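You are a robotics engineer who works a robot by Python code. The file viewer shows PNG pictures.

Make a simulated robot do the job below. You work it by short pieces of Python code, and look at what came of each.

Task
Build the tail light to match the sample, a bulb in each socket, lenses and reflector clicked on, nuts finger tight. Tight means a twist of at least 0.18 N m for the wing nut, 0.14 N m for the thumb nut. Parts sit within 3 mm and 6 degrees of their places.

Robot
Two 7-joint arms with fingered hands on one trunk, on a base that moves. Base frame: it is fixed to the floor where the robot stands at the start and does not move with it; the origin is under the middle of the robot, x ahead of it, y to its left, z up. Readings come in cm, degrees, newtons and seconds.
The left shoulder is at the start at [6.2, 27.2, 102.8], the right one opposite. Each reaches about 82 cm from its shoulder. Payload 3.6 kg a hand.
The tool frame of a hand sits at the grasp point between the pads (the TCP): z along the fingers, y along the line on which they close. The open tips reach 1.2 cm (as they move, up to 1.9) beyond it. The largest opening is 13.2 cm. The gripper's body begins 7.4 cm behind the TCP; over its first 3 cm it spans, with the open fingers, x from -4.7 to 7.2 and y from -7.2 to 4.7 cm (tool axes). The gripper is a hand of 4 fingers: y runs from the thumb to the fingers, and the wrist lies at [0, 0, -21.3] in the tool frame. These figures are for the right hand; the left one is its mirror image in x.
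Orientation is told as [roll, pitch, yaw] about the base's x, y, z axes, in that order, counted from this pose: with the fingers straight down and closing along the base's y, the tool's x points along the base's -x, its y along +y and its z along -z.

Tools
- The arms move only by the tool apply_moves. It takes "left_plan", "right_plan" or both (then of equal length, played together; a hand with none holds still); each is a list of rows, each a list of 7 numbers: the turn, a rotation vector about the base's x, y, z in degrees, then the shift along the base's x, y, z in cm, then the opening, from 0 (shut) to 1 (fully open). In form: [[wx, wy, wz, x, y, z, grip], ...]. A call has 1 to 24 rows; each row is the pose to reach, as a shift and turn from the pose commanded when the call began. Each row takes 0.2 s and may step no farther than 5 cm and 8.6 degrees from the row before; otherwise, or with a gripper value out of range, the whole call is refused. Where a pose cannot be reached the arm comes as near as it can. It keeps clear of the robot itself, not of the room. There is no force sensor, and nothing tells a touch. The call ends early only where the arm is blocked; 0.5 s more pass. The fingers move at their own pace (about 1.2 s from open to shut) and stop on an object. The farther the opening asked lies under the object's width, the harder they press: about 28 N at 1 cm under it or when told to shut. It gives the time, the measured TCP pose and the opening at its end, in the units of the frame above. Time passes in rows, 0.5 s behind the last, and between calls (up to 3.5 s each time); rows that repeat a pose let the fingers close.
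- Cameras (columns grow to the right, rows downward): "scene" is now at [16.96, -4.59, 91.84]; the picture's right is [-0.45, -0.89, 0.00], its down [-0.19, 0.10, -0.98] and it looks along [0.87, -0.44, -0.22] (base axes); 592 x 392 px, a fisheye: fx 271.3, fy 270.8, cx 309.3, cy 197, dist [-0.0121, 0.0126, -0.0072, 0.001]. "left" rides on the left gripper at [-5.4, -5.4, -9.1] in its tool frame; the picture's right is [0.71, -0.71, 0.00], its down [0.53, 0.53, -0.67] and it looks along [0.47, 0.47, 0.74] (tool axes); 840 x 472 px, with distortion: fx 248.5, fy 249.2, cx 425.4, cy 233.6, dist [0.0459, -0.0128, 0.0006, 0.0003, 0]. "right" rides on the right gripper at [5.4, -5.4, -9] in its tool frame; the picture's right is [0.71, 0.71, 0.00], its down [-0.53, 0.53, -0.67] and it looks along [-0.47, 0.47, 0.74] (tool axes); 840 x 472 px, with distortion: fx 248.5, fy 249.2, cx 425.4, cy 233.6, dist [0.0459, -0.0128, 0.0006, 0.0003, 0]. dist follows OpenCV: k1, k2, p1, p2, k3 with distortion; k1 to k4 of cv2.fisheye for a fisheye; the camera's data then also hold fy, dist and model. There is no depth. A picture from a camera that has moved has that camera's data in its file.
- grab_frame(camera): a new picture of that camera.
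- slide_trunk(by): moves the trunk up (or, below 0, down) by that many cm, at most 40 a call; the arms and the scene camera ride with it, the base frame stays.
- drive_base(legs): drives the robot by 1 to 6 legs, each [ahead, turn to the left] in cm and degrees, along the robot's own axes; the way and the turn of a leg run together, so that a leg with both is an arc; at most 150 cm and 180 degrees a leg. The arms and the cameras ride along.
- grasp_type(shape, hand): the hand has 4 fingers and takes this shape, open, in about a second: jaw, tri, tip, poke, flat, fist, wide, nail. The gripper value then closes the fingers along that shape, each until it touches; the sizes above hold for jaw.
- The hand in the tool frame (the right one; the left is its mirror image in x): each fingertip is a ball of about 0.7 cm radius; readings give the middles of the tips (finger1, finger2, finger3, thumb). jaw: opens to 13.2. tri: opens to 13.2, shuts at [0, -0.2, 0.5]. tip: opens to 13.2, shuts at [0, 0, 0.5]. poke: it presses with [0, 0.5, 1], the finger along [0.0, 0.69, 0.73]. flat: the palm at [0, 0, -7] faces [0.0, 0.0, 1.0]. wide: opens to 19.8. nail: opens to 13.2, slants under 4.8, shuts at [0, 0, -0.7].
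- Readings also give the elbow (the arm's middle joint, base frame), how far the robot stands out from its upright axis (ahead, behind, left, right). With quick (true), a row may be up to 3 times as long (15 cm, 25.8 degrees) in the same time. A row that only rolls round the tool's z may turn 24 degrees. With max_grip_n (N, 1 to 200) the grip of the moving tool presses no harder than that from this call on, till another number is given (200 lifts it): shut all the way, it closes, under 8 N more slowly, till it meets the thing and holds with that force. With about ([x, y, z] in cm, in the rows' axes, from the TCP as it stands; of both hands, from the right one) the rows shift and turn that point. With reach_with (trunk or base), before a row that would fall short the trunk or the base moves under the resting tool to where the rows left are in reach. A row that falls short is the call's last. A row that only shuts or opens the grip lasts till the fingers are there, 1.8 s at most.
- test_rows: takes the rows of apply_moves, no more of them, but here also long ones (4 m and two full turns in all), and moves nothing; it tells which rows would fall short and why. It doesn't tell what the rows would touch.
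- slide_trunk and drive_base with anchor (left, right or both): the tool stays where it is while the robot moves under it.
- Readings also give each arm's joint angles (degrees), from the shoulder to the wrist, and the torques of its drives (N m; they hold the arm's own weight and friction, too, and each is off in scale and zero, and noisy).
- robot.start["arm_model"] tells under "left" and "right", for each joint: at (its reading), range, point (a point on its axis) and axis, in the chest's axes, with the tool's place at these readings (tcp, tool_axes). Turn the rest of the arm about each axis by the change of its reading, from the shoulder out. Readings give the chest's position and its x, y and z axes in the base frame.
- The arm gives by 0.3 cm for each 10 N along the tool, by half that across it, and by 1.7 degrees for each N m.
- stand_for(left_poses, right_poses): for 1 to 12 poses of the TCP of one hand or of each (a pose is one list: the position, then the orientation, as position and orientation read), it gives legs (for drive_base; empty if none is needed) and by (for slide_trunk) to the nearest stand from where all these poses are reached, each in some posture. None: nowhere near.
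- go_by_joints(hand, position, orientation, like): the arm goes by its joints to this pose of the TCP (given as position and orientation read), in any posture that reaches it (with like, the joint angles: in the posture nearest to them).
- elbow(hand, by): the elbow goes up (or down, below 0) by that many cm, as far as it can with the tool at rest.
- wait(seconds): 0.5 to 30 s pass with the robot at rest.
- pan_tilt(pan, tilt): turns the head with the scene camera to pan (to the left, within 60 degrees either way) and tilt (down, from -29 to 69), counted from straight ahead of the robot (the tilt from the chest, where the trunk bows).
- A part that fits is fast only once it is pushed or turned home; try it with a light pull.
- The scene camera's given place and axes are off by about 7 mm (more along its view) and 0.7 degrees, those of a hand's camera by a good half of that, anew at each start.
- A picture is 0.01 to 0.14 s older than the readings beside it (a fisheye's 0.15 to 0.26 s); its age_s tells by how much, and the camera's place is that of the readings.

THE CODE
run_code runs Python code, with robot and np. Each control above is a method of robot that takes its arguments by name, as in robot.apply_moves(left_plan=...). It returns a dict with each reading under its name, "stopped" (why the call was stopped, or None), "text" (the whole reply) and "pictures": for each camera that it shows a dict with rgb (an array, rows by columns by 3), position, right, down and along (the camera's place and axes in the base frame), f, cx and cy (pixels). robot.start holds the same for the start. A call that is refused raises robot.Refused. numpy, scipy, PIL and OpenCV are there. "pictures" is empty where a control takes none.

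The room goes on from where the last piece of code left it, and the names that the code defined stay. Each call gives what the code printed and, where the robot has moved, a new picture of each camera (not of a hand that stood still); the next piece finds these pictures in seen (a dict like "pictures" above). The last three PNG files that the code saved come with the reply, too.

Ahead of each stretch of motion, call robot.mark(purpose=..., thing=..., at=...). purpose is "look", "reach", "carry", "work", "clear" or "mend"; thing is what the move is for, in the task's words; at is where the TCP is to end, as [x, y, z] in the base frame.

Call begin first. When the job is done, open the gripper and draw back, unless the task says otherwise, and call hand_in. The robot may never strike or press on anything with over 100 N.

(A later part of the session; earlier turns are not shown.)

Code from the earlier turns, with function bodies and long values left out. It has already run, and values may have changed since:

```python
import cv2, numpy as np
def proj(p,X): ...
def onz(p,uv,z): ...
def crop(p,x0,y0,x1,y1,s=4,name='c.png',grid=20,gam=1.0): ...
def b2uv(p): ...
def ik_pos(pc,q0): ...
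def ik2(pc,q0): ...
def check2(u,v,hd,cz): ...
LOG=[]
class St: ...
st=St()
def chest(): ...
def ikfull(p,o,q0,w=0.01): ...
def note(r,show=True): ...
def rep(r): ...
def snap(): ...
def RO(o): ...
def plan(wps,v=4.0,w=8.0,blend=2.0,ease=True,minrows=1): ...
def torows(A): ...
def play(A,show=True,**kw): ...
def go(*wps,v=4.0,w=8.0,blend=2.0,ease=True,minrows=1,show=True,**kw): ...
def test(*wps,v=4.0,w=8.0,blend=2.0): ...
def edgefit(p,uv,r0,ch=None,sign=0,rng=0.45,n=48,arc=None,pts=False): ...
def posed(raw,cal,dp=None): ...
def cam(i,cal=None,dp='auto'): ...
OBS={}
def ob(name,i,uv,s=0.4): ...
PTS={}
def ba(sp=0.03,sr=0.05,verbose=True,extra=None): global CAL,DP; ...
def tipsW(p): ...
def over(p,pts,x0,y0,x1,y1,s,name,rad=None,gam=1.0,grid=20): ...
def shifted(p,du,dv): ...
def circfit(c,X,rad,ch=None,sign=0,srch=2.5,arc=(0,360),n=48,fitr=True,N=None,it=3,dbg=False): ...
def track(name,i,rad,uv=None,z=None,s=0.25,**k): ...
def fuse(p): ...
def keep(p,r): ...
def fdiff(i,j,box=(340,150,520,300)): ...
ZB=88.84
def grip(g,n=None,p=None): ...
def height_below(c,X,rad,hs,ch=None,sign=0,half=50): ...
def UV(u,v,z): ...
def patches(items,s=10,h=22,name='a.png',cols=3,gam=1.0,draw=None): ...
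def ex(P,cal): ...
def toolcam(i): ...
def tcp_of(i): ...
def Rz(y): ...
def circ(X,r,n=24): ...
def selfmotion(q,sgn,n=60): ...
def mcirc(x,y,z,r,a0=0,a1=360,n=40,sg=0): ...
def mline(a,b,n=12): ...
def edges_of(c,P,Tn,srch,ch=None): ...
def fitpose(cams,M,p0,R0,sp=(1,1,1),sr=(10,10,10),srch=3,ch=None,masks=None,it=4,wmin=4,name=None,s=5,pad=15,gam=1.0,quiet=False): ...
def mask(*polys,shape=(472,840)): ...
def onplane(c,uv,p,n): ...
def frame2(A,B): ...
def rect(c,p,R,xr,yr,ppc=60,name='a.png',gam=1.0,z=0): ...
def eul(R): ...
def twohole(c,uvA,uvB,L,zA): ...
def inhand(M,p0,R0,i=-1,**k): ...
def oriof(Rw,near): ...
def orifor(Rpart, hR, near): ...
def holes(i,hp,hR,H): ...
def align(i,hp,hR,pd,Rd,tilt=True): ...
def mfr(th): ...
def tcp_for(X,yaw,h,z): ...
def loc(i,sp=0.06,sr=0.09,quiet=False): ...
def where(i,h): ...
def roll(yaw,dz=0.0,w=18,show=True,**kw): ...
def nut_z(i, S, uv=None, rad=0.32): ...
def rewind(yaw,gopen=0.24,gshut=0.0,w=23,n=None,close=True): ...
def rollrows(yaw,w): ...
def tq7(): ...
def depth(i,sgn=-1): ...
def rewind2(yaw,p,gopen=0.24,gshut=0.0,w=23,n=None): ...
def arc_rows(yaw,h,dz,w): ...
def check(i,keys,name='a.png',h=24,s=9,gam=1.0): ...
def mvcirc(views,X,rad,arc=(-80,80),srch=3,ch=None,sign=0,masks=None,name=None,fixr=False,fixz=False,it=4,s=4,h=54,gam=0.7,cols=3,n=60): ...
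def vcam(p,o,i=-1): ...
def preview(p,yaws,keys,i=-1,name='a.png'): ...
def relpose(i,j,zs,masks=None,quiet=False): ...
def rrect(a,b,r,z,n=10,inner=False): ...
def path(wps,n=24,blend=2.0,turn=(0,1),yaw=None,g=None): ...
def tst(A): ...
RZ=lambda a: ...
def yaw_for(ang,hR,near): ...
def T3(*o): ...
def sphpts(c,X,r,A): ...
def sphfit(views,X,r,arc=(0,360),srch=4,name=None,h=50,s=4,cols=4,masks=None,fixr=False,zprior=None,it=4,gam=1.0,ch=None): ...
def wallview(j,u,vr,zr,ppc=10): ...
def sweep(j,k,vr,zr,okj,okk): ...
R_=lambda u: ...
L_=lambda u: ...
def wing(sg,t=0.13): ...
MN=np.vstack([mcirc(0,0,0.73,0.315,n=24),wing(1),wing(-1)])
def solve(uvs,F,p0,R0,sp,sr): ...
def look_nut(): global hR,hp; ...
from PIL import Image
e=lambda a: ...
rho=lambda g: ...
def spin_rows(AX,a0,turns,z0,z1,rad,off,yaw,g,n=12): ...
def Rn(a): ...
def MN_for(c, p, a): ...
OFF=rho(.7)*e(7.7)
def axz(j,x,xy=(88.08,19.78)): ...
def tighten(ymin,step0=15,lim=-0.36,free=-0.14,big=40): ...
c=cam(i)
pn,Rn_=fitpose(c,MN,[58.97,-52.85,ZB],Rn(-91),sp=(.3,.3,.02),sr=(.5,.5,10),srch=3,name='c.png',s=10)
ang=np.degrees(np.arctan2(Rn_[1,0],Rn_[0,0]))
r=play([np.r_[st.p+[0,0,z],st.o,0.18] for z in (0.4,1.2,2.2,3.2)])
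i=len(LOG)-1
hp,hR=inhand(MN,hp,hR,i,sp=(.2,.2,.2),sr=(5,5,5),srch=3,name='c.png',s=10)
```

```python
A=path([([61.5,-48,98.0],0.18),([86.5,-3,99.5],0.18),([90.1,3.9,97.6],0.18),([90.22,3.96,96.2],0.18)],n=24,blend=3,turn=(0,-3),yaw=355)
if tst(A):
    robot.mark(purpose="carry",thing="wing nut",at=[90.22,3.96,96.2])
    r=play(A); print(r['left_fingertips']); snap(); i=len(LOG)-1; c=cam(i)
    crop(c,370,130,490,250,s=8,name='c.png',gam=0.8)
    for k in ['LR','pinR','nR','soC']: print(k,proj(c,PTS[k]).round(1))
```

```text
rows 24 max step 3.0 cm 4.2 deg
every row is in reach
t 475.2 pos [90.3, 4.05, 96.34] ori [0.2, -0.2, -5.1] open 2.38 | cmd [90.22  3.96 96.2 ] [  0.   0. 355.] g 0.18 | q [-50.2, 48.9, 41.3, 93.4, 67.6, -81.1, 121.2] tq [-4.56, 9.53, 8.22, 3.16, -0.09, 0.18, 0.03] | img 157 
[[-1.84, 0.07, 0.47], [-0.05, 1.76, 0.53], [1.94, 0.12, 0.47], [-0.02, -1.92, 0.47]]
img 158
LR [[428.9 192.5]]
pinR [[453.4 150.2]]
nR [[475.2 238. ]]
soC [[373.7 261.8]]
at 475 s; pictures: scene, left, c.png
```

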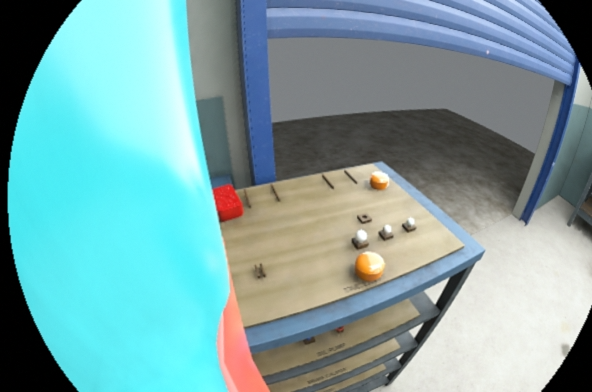

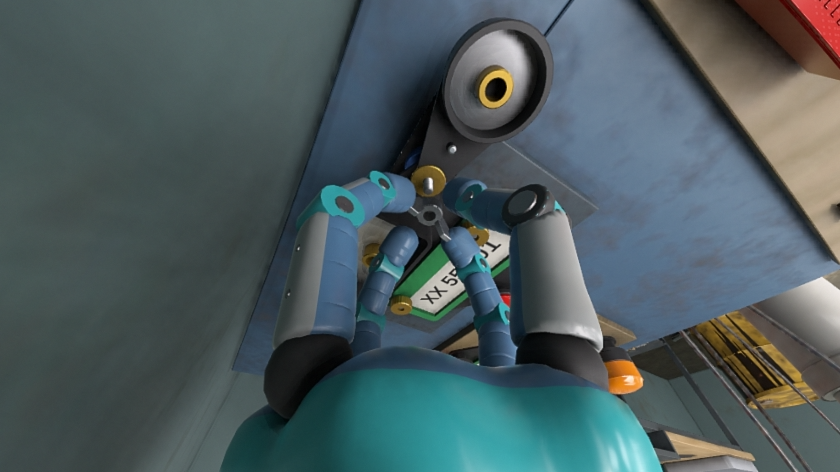

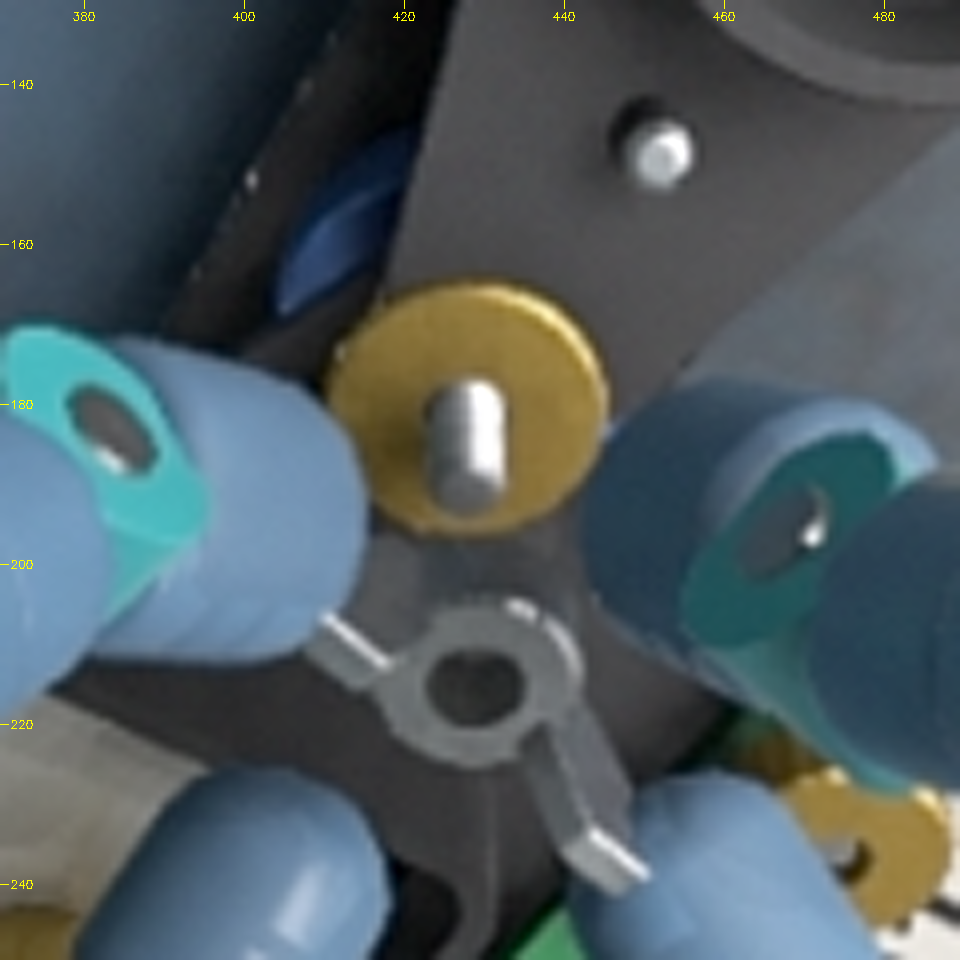

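```python
ob('LR',i,(427.9,190.4),0.5); ob('pinR',i,(451.8,149.2),0.5)
loc(i); c=cam(i)
x=mvcirc([i],[90.26,3.96,91.9],1.08,arc=(-180,180),srch=3,sign=-1,ch=[1,0,-1],fixz=True); print('washer',axz(i,x,PTS['LR'][:2]))
xs=mvcirc([i],[91.15,-1.95,92.77],0.47,arc=(-180,180),srch=4,sign=1,ch=[1,0,0],fixz=True,name='s.png',s=8,h=30)
hp,hR=inhand(MN,hp,hR,i,sp=(.1,.1,.1),sr=(3,3,4),srch=2,name='c.png',s=10); print(hR.round(3))
print('nut bottom',where(i,hp), 'stud',PTS['LR'], onz(c,OBS['LR'][i][0],93.25))
```

```text
loc 158 [-0.07 -0.    0.06 -0.01 -0.04 -0.01] res [0.8 0.5] tcp [90.15  4.01 96.34]
circle [90.166, 4.044, 91.9, 1.112] med 0.20
washer (np.float64(92.12), np.float64(0.22))
circle [91.195, -1.915, 92.77, 0.484] med 0.05
fit p [-0.107, -0.064, 1.44] dp [-0.01  0.06 -0.02] drot [-0.8 -0.6  0.4] sd [0.04 0.04 0.06 0.82 0.87 0.64] n 51 inl 0.80
[[ 1.    0.01  0.01]
 [ 0.01 -1.   -0.05]
 [ 0.01  0.05 -1.  ]]
nut bottom [90.26  3.94 94.9 ] stud [90.26  3.96 93.25] [[90.29  3.91 93.25]]
at 475 s; pictures: s.png, c.png
```

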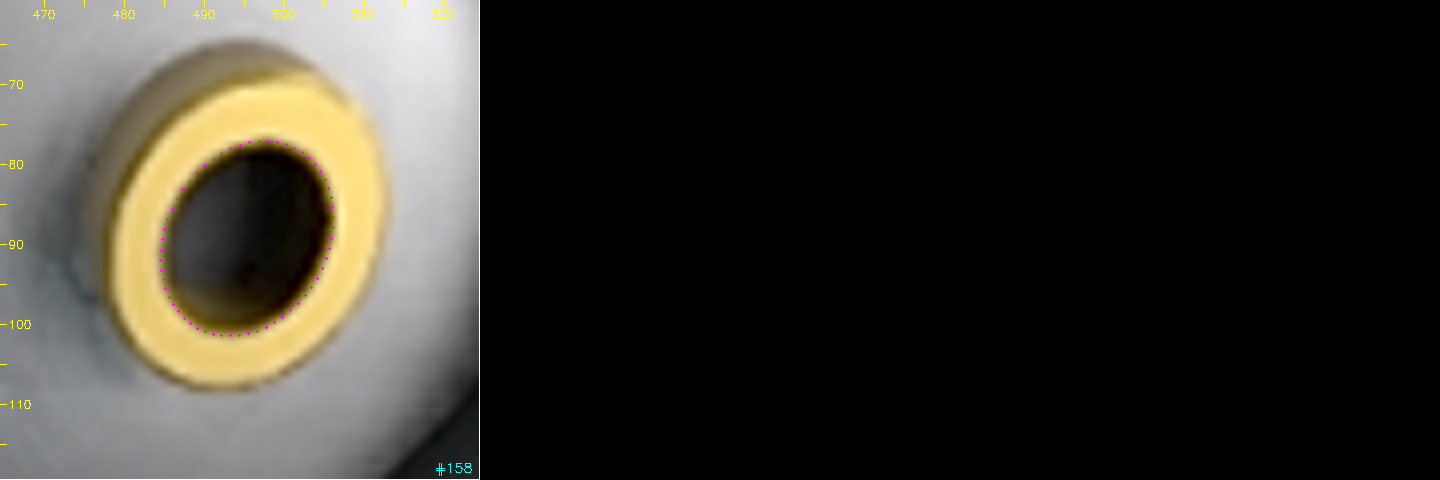

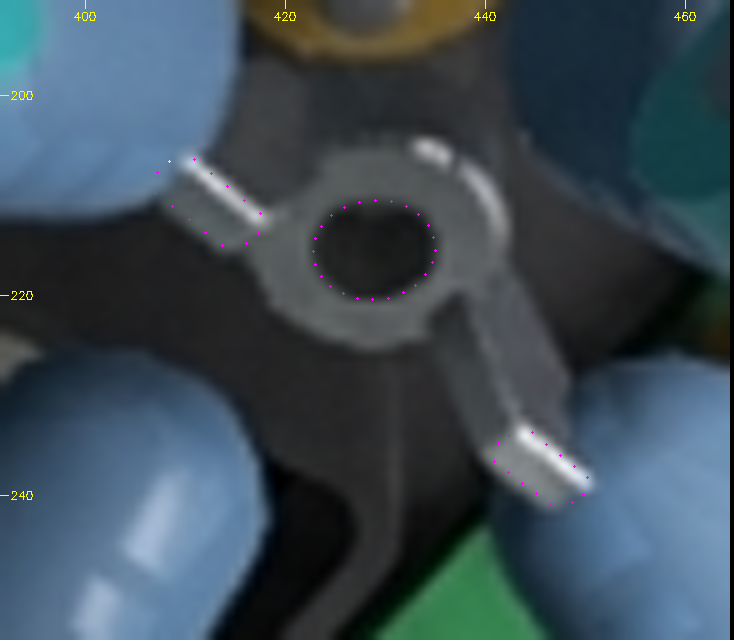

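```python
PTS['soR']=xs[:3].copy(); ob('soR',i,proj(cam(i),xs[:3])[0],0.25)
go(([90.23,3.95,94.72],None,None),v=1.2)
def look2():
    global hp,hR
    snap(); i=len(LOG)-1
    track('soR',i,0.48,sign=1,srch=4,ch=[1,0,0],s=0.25); loc(i)
    hp,hR=inhand(MN,hp,hR,i,sp=(.1,.1,.1),sr=(3,3,4),srch=2)
    print('nut bottom',where(i,hp),hR[:,2]); crop(cam(i),380,140,480,250,s=8,name='c.png',gam=0.8); print(proj(cam(i),PTS['pinR']),proj(cam(i),PTS['LR'])); return i
i=look2()
```

```text
t 476.1 pos [90.3, 4.16, 94.79] ori [0.2, -0.2, -5.1] open 2.35 | cmd [90.23  3.95 94.72] [  0.   0. 355.] g 0.18 | q [-48.9, 48.3, 39.6, 91.7, 66.5, -79.8, 120.4] tq [-4.32, 9.91, 8.28, 2.95, -0.04, 0.12, -0.02] | img 158 
img 159
soR 159 [503.61  98.29] [91.29 -1.83 92.77] r 0.481 e 0.06
loc 159 [-0.08 -0.08  0.02  0.03 -0.03 -0.01] res [0.1] tcp [90.18  4.05 94.8 ]
fit p [-0.117, -0.099, 1.432] dp [-0.01 -0.04 -0.01] drot [2.5 0.5 0.2] sd [0.04 0.04 0.07 0.9  0.9  0.72] n 50 inl 0.78
nut bottom [90.29  3.94 93.37] [-0.   -0.01 -1.  ]
[[455.18 161.1 ]] [[428.65 206.36]]
at 476 s; pictures: scene, left, c.png
```

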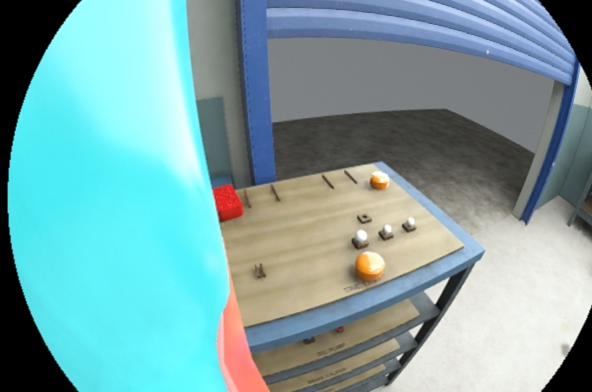

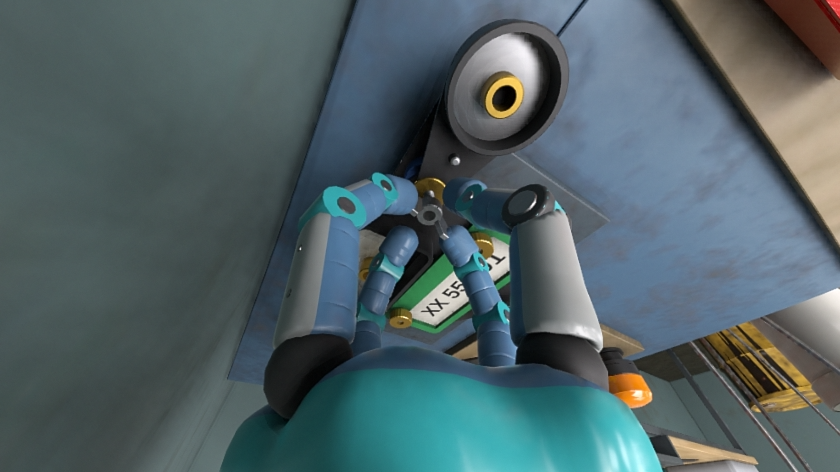

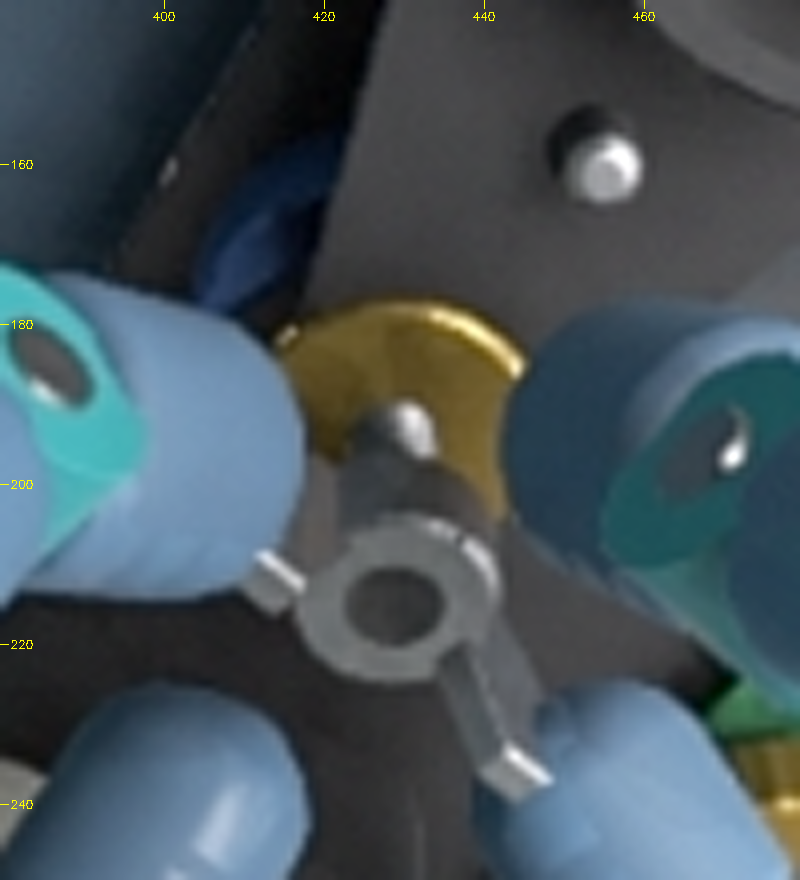

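```python
go(([90.23,3.95,94.3],None,None),v=0.15)
i=look2(); print(st.r['left_fingertips'])
```

```text
t 477.7 pos [90.14, 4.04, 94.38] ori [0.2, -0.2, -5.1] open 2.36 | cmd [90.23  3.95 94.3 ] [  0.   0. 355.] g 0.18 | q [-48.5, 48.0, 39.1, 91.3, 66.1, -79.4, 120.3] tq [-4.33, 10.33, 8.16, 2.75, 0.01, 0.04, 0.0] | img 159 
img 160
soR 160 [505.62 100.14] [91.25 -1.95 92.77] r 0.482 e 0.05
loc 160 [-0.04  0.03  0.02 -0.01 -0.02  0.01] res [0.] tcp [90.12  4.05 94.37]
fit p [-0.122, -0.128, 1.418] dp [-0.   -0.03 -0.01] drot [ 2.  -0.   0.8] sd [0.04 0.04 0.07 0.93 0.88 0.73] n 48 inl 0.83
nut bottom [90.24  3.92 92.95] [-0.    0.02 -1.  ]
[[455.34 164.29]] [[428.05 210.54]]
[[-1.76, 0.0, 0.37], [-0.05, 1.76, 0.53], [1.59, 0.02, 0.4], [-0.02, -1.92, 0.47]]
at 478 s; pictures: scene, left, c.png
```

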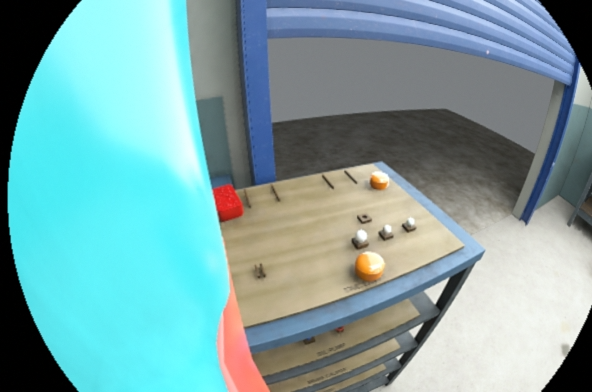

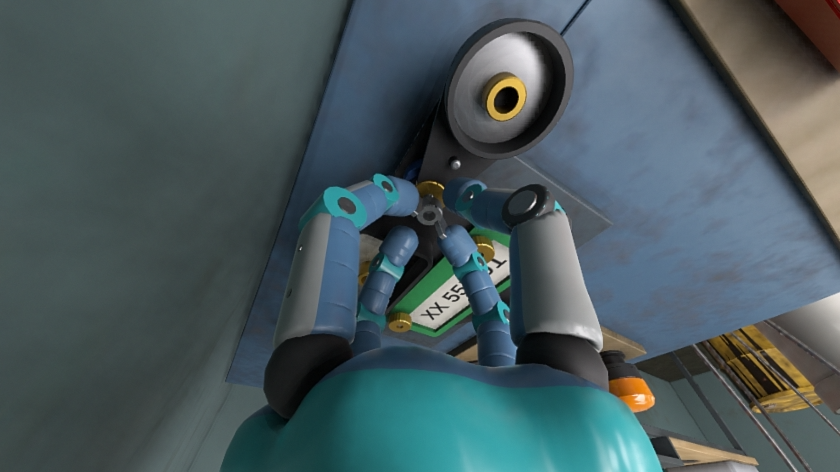

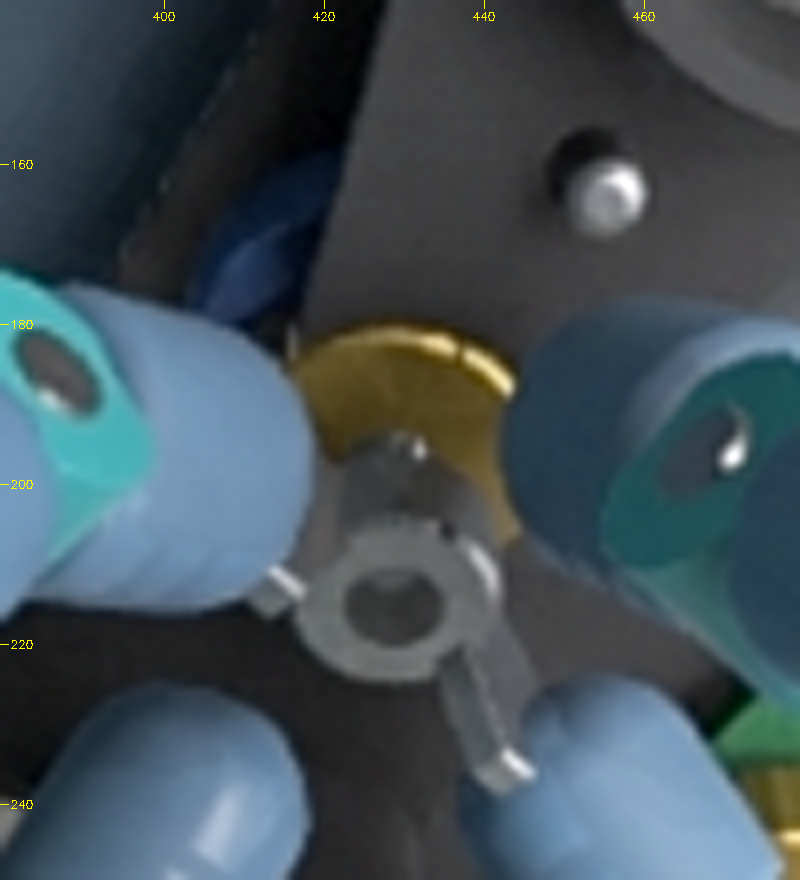

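```python
go(([90.25,3.89,93.88],None,None),v=0.18)
i=look2(); print(st.r['left_fingertips']); Image.open('c.png').save('c0.png')
zb=where(i,hp)[2]
if zb<92.66:
    robot.mark(purpose="work",thing="wing nut",at=[90.25,3.89,93.76])
    r=roll(110,dz=-0.12,w=17); print(r['left_fingertips'])
    snap(); i=len(LOG)-1; crop(cam(i),380,170,480,260,s=10,name='c.png')
```

```text
t 479.8 pos [90.15, 4.03, 93.83] ori [0.2, -0.3, -5.1] open 2.35 | cmd [90.25  3.89 93.88] [  0.   0. 355.] g 0.18 | q [-48.0, 47.8, 38.5, 90.8, 65.6, -78.9, 120.1] tq [-4.11, 10.01, 6.83, 2.48, 0.27, -0.25, -0.06] | img 160 
img 161
soR 161 [507.66 106.39] [91.22 -1.92 92.77] r 0.483 e 0.05
loc 161 [-0.02  0.01  0.01 -0.   -0.01  0.  ] res [0.] tcp [90.17  3.97 93.88]
fit p [-0.135, -0.106, 1.342] dp [-0.01  0.02 -0.08] drot [ 0.  -1.1 -1.2] sd [0.05 0.04 0.06 1.14 1.09 0.79] n 49 inl 0.57
nut bottom [90.3   3.86 92.53] [ 0.02  0.03 -1.  ]
[[455.77 170.8 ]] [[427.83 217.73]]
[[-1.79, -0.02, 0.44], [-0.05, 1.76, 0.53], [1.61, 0.03, 0.48], [-0.02, -1.92, 0.47]]
t 484.4 pos [90.26, 4.03, 93.71] ori [0.0, -0.1, 110.2] open 2.47 | cmd [90.25  3.89 93.76] [  0.   0. 110.] g 0.18 | q [-57.1, 60.2, 27.9, 89.8, 78.6, -63.8, -119.8] tq [-3.88, 9.99, 8.31, 2.02, 0.13, 0.27, -0.01] | img 161 
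[[-1.88, 0.08, 0.53], [0.02, 1.94, 0.48], [1.87, 0.02, 0.54], [-0.02, -1.92, 0.47]]
img 162
at 485 s; pictures: scene, left, c0.png, c.png
```

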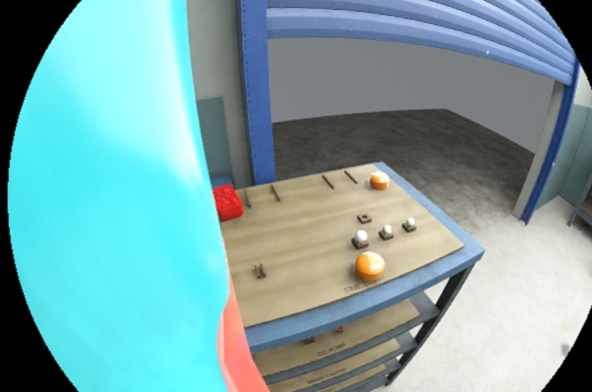

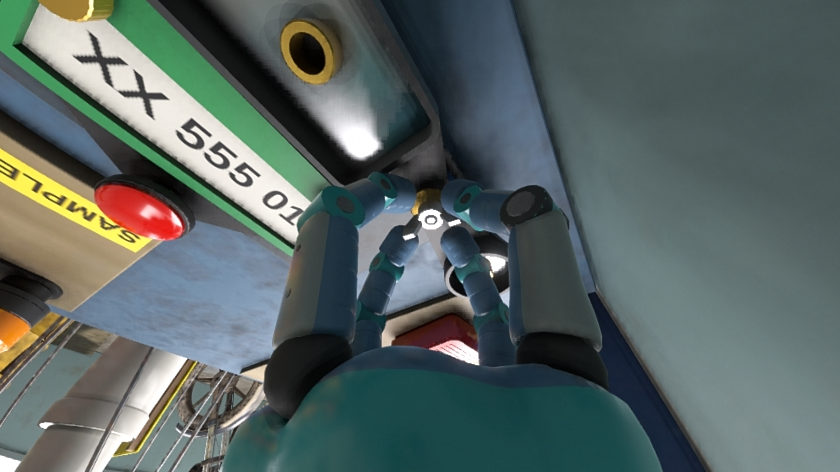

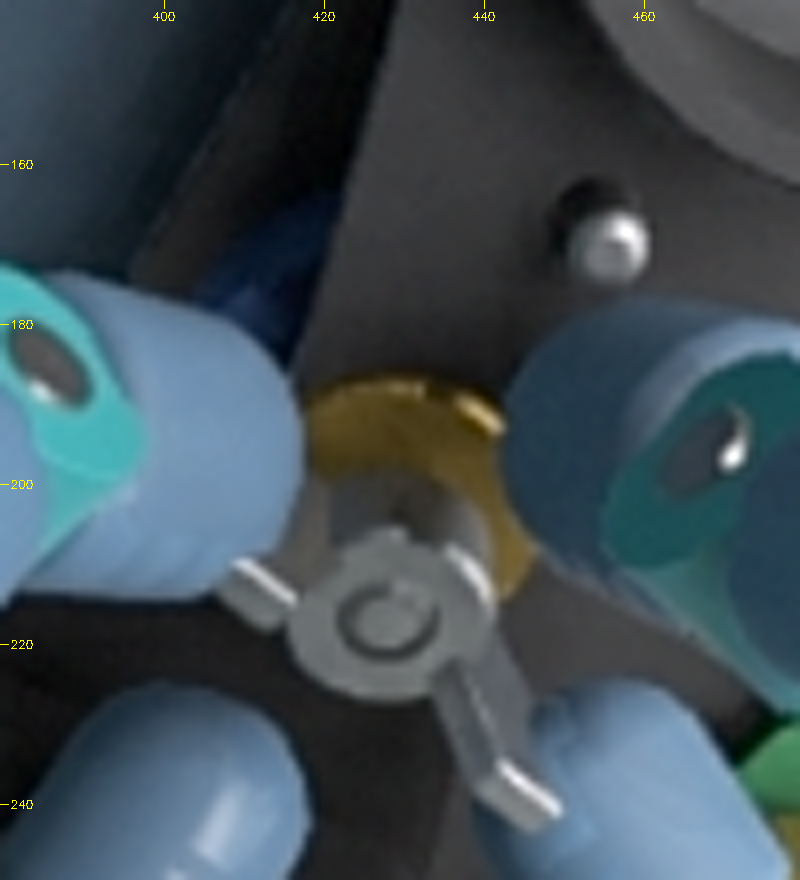

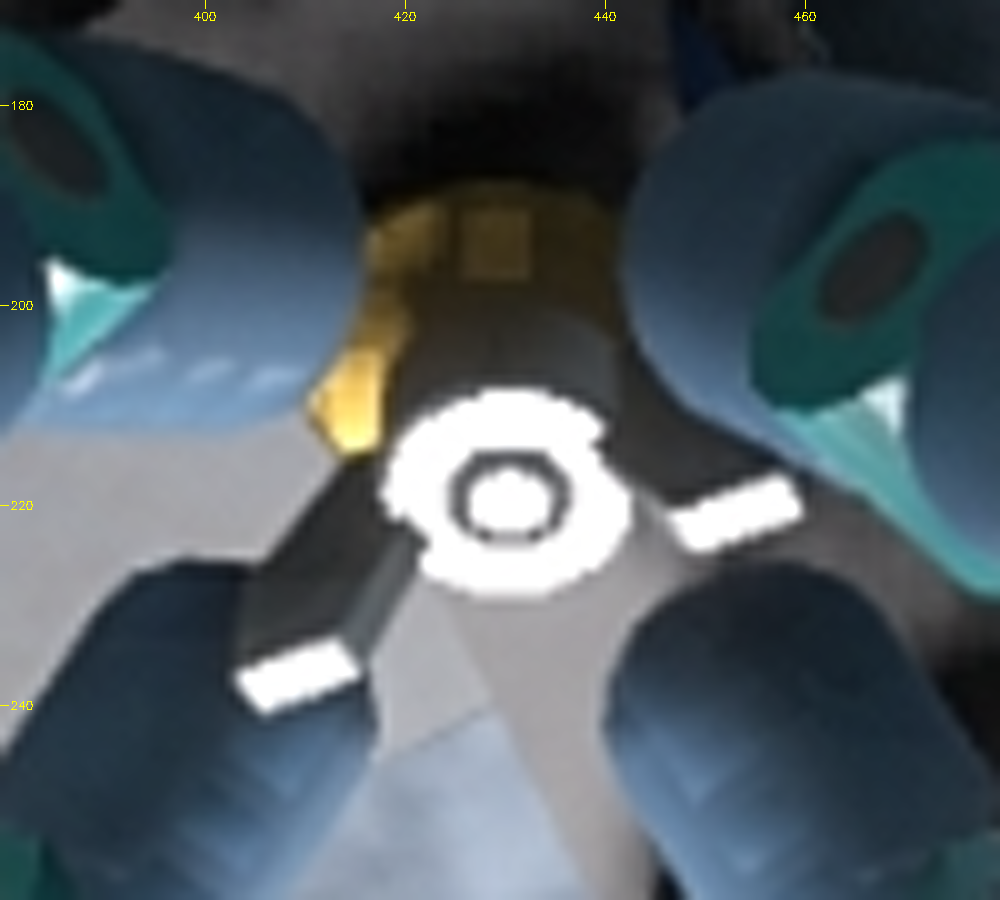

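```python
AX=np.array([90.28,3.93,0.])
A=[]
gs=[0.22,0.26,0.34,0.46,0.57,0.66,0.70]; zs=[94.1,94.42,94.45,94.45,94.42,94.35,94.22]; rs=[2.05,2.0,1.9,1.75,1.6,1.5,1.42]; ys=[110,109,106.5,103.5,100.5,98.5,97.7]
for g_,z_,r_,y_ in zip(gs,zs,rs,ys):
    p=AX+(r_-rho(g_))*e(y_-90)+[0,0,z_]; A.append(np.r_[p,0,0,y_,g_])
B=spin_rows(AX,7.7,2,94.18,94.0,1.36,OFF,97.7,0.7)
if tst(A+B[:12]):
    robot.mark(purpose="work",thing="wing nut",at=A[-1][:3].round(2).tolist())
    r=play(A,max_grip_n=12); print(r['left_fingertips']); snap(); i0=len(LOG)-1
    if abs(r['left_fingertips'][3][1]+5.3)<0.35 and np.linalg.norm(np.array(r['left_position'])-st.p)<0.25:
        r=play(B); print(r['left_fingertips']); snap()
    i=len(LOG)-1; crop(cam(i0),430,100,550,210,s=8,name='c0.png'); crop(cam(i),430,100,550,210,s=8,name='c.png')
```

```text
every row is in reach
t 492.1 pos [86.45, 3.44, 94.3] ori [-0.1, 0.1, 97.7] open 9.11 | cmd [86.46  3.41 94.22] [ 0.   0.  97.7] g 0.7 | q [-56.5, 49.5, 34.7, 100.5, 68.7, -72.7, -129.1] tq [-4.64, 9.11, 7.72, 2.19, 0.07, 0.04, -0.08] | img 162 
[[-5.19, -0.05, 0.53], [-0.04, 5.17, 0.47], [5.19, -0.14, 0.69], [-0.07, -6.03, 0.4]]
img 163
at 493 s; pictures: scene, left, c0.png, c.png
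```

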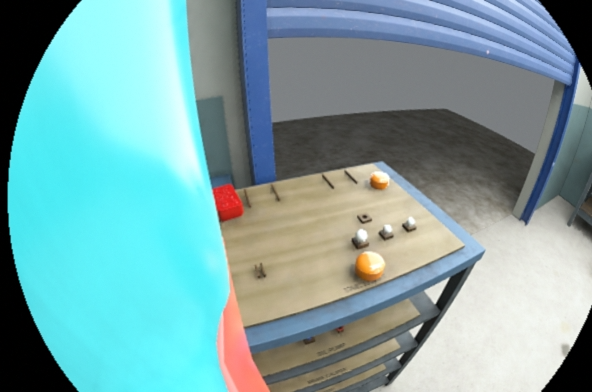

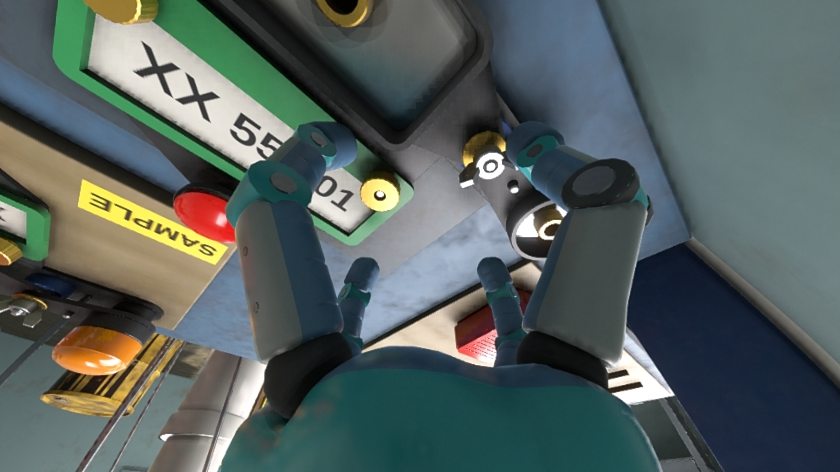

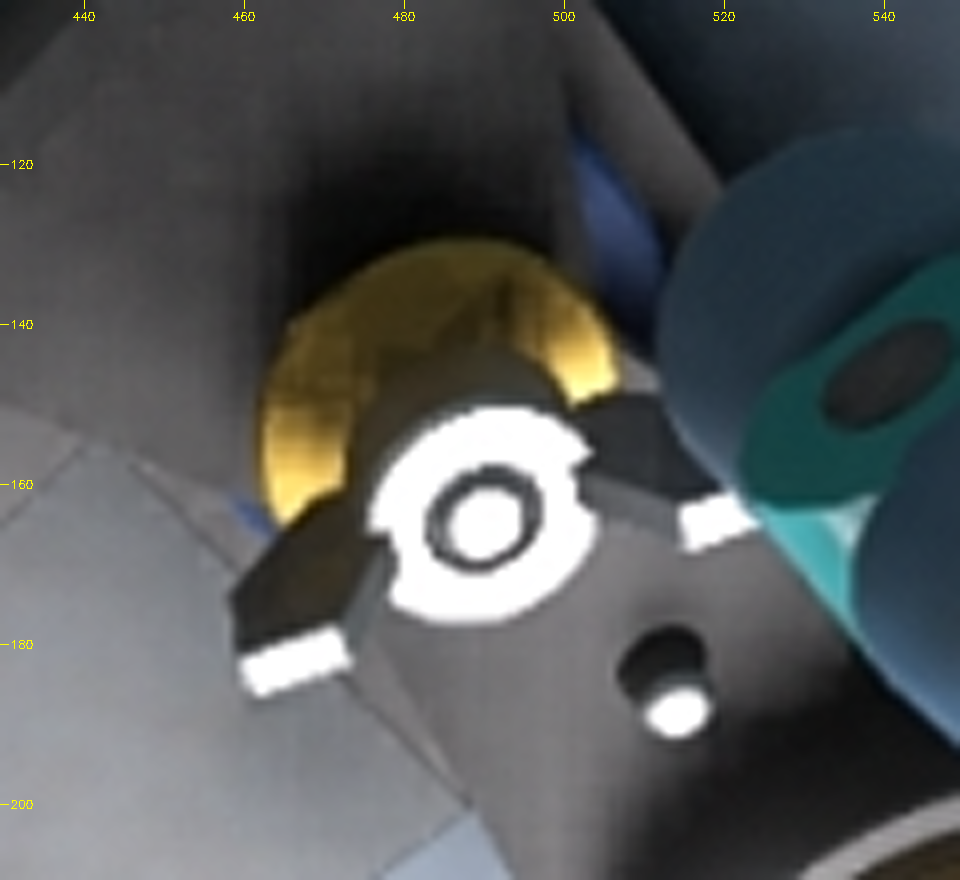

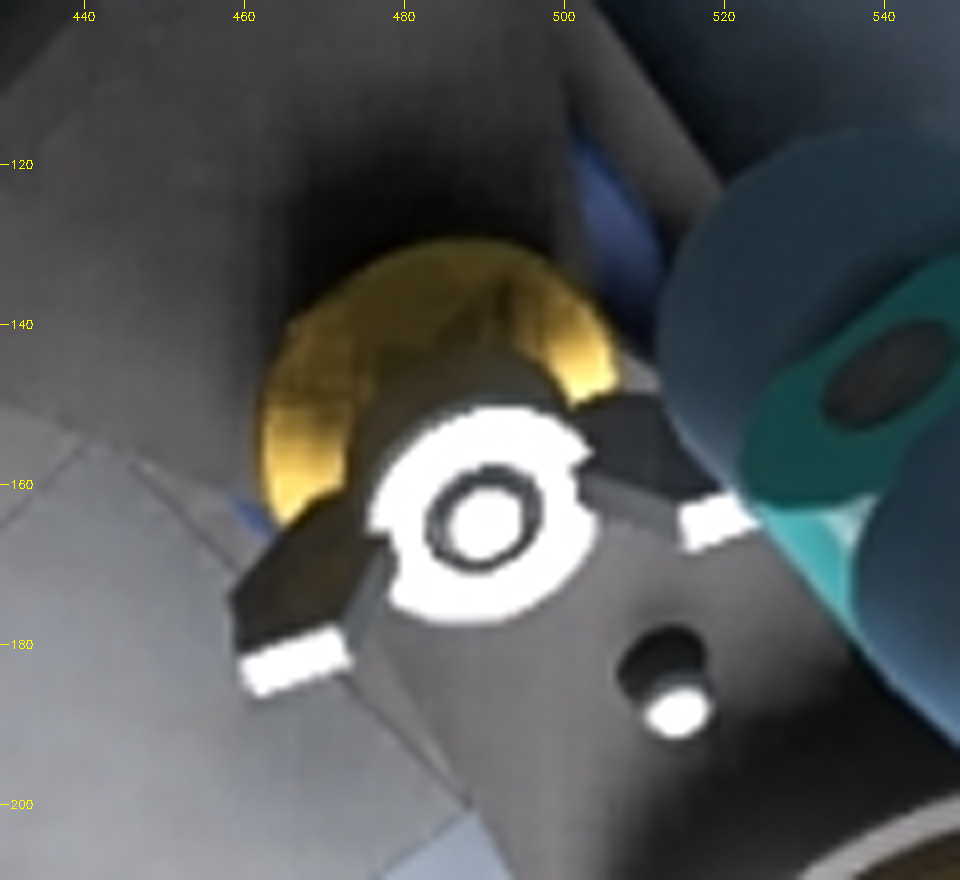

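```python
def orbit(a0,a1,n,z0,z1,rad): return [np.r_[AX+rad*e(a0+(a1-a0)*k/n)-OFF+[0,0,z0+(z1-z0)*k/n],0,0,97.7,0.7] for k in range(1,n+1)]
B=[np.r_[AX+1.36*e(45)-OFF+[0,0,94.15],0,0,97.7,0.7]]*2+orbit(45,45-720,22,94.15,93.97,1.33)
robot.mark(purpose="work",thing="wing nut",at=B[-1][:3].round(2).tolist())
r=play(B); print(r['left_fingertips']); snap(); i=len(LOG)-1
c=cam(i); u=proj(c,PTS['LR'])[0].astype(int); print(u,proj(c,PTS['pinR'])); crop(c,u[0]-60,u[1]-60,u[0]+60,u[1]+50,s=8,name='c.png')
```

```text
t 499.3 pos [85.97, 4.41, 93.95] ori [0.1, -0.1, 97.9] open 9.11 | cmd [86.    4.16 93.97] [ 0.   0.  97.7] g 0.7 | q [-53.2, 43.0, 38.7, 100.7, 64.0, -78.6, -133.0] tq [-3.9, 10.45, 9.0, 3.33, -0.07, 0.67, -0.09] | img 163 
[[-5.19, -0.05, 0.53], [-0.04, 5.17, 0.47], [5.21, 0.01, 0.51], [0.02, -5.29, 0.46]]
img 164
[510 178] [[531.73 199.75]]
at 500 s; pictures: scene, left, c.png
```

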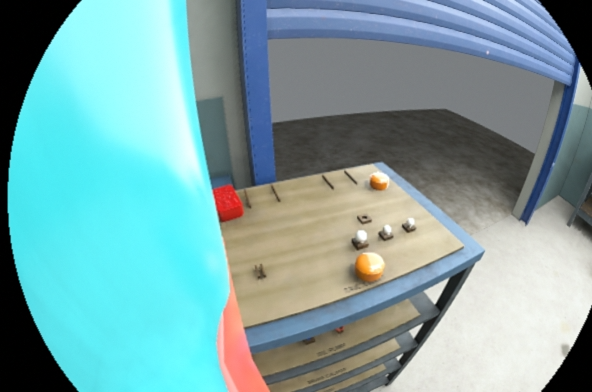

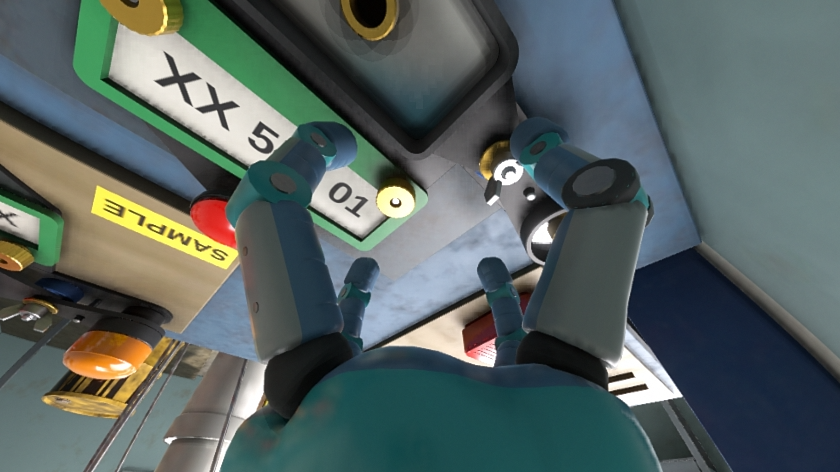

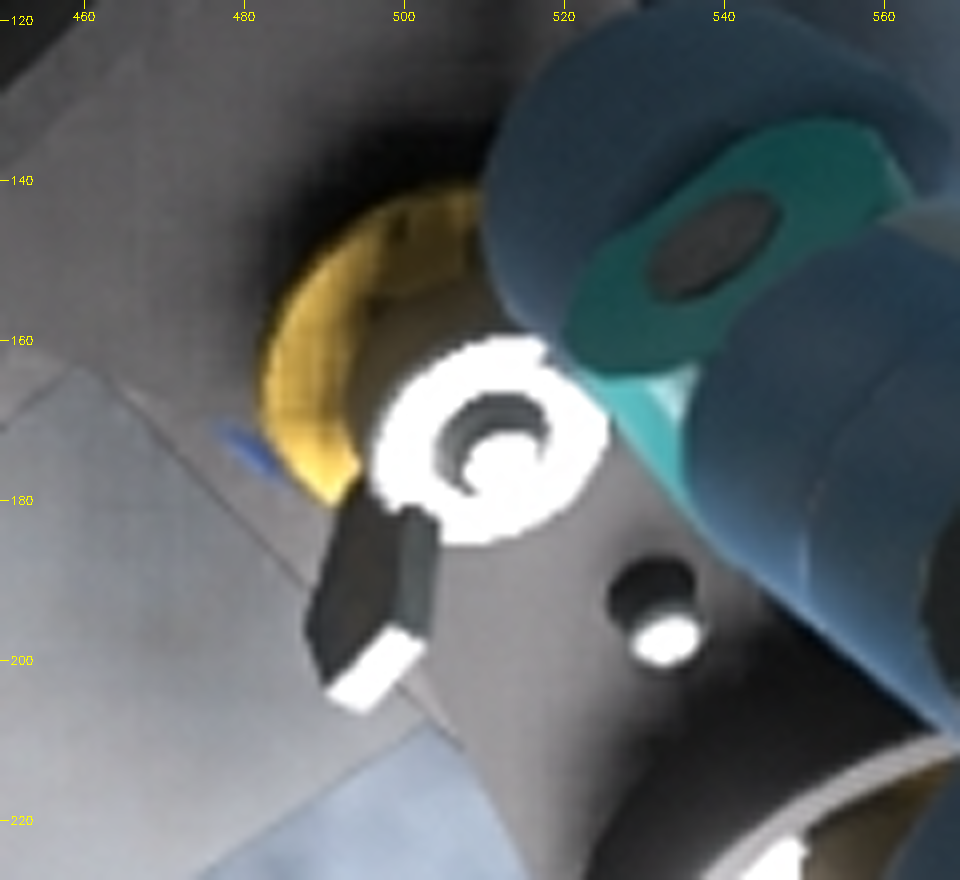

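```python
B=orbit(45,65-720,23,93.95,93.8,1.33)
robot.mark(purpose="work",thing="wing nut",at=B[-1][:3].round(2).tolist())
r=play(B); print(r['left_fingertips']); snap(); i=len(LOG)-1
c=cam(i); u=proj(c,PTS['LR'])[0].astype(int); print(u,proj(c,PTS['pinR'])); crop(c,u[0]-60,u[1]-60,u[0]+60,u[1]+50,s=8,name='c.png')
```

```text
t 506.3 pos [85.4, 4.46, 93.74] ori [0.1, 0.1, 97.8] open 9.12 | cmd [85.62  4.43 93.8 ] [ 0.   0.  97.7] g 0.7 | q [-53.7, 42.6, 38.6, 101.3, 63.9, -78.3, -133.0] tq [-4.85, 9.32, 9.43, 3.6, -0.3, 0.71, -0.05] | img 164 
[[-5.19, -0.05, 0.53], [-0.04, 5.17, 0.47], [5.21, 0.01, 0.51], [0.0, -5.18, 0.47]]
img 165
[524 175] [[543.95 197.21]]
at 507 s; pictures: scene, left, c.png
```

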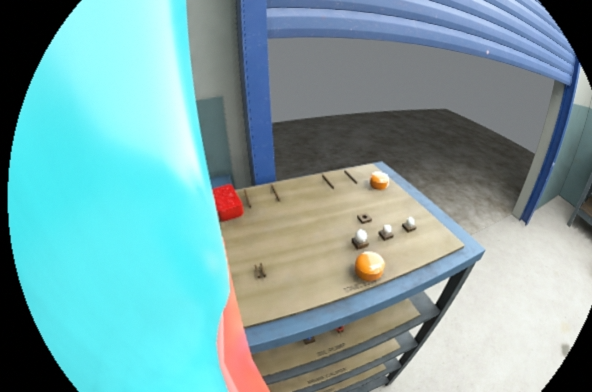

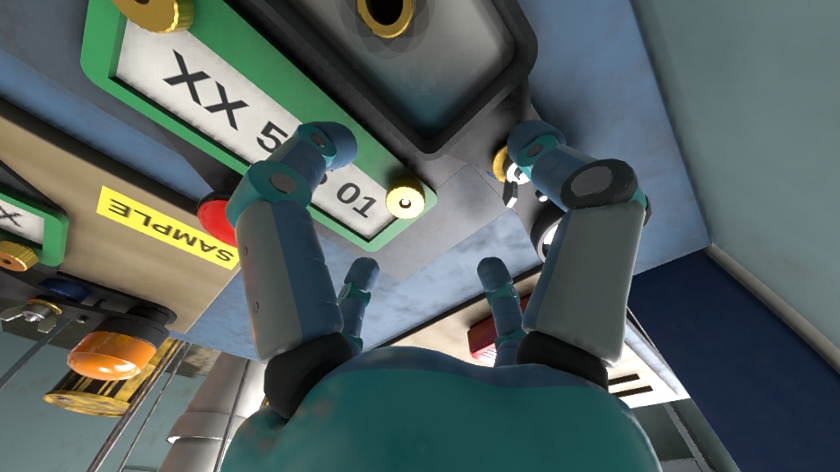

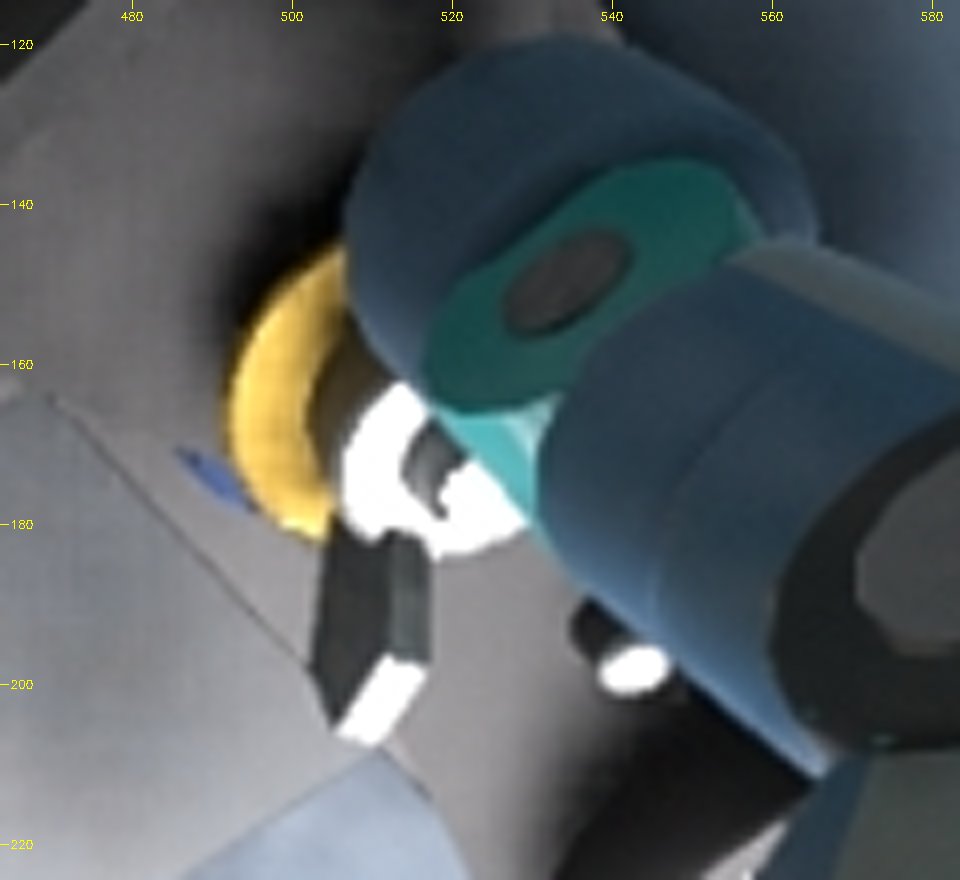

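```python
ob('pinR',i,(542.7,198.0),0.6); loc(i); c=cam(i)
w=onz(c,(511,202),93.6)[0]-PTS['LR']; wa=np.degrees(np.arctan2(w[1],w[0])); print(w,wa)
Y=(wa+45-270)%90+270
if Y>357: Y-=90 if Y>362 else Y-357
print('yaw',Y)
P0=st.p+[0.1,0.15,1.25]; P1=AX+[0,0,95.05]
A=[np.r_[st.p+[0,0.12,0.6],0,0,97.7,0.70],np.r_[P0,0,0,101,0.68]]
for k,f in enumerate([0.2,0.45,0.7,0.9,1.0]):
    A.append(np.r_[P0+(P1-P0)*f,0,0,101+8.3*(k+1),0.68+(0.15-0.68)*f])
y0=A[-1][5]; wt=np.array([.7]+[1]*8+[.6])
for f in np.cumsum(wt)/wt.sum(): A.append(np.r_[P1,0,0,y0+(Y-6-y0)*f,0.15])
for z in (94.6,94.0,93.6,93.42): A.append(np.r_[AX+[-0.05,-0.03,z],0,0,Y,0.15])
A.append(np.r_[A[-1][:6],0.03])
print(len(A),np.abs(np.diff(np.array(A)[:,5])).max())
if tst(A):
    robot.mark(purpose="reach",thing="wing nut",at=A[-1][:3].round(2).tolist())
    r=play(A,max_grip_n=18); print(r['left_fingertips'])
    snap(); i=len(LOG)-1; c=cam(i); crop(c,370,150,490,260,s=8,name='c.png',gam=0.7)
```

```text
loc 165 [ 0.05  0.   -0.   -0.    0.02 -0.02] res [0.2] tcp [85.45  4.48 93.77]
[-0.96 -0.69  0.35] -144.26789604354752
yaw 350.7321039564525
22 21.745387522199223
every row is in reach
t 512.4 pos [90.31, 4.03, 93.72] ori [0.2, -0.1, -9.2] open 1.15 | cmd [90.23  3.9  93.42] [  0.     0.   350.73] g 0.03 | q [-25.9, 29.1, 61.1, 91.1, 37.1, -102.8, 96.7] tq [-2.61, 10.04, 4.23, 4.71, 0.27, 0.09, -0.02] | img 165 
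[[-0.96, 0.0, 0.26], [0.03, 0.89, 0.3], [0.8, 0.02, 0.31], [0.01, -0.63, 0.23]]
img 166
at 512 s; pictures: scene, left, c.png
```

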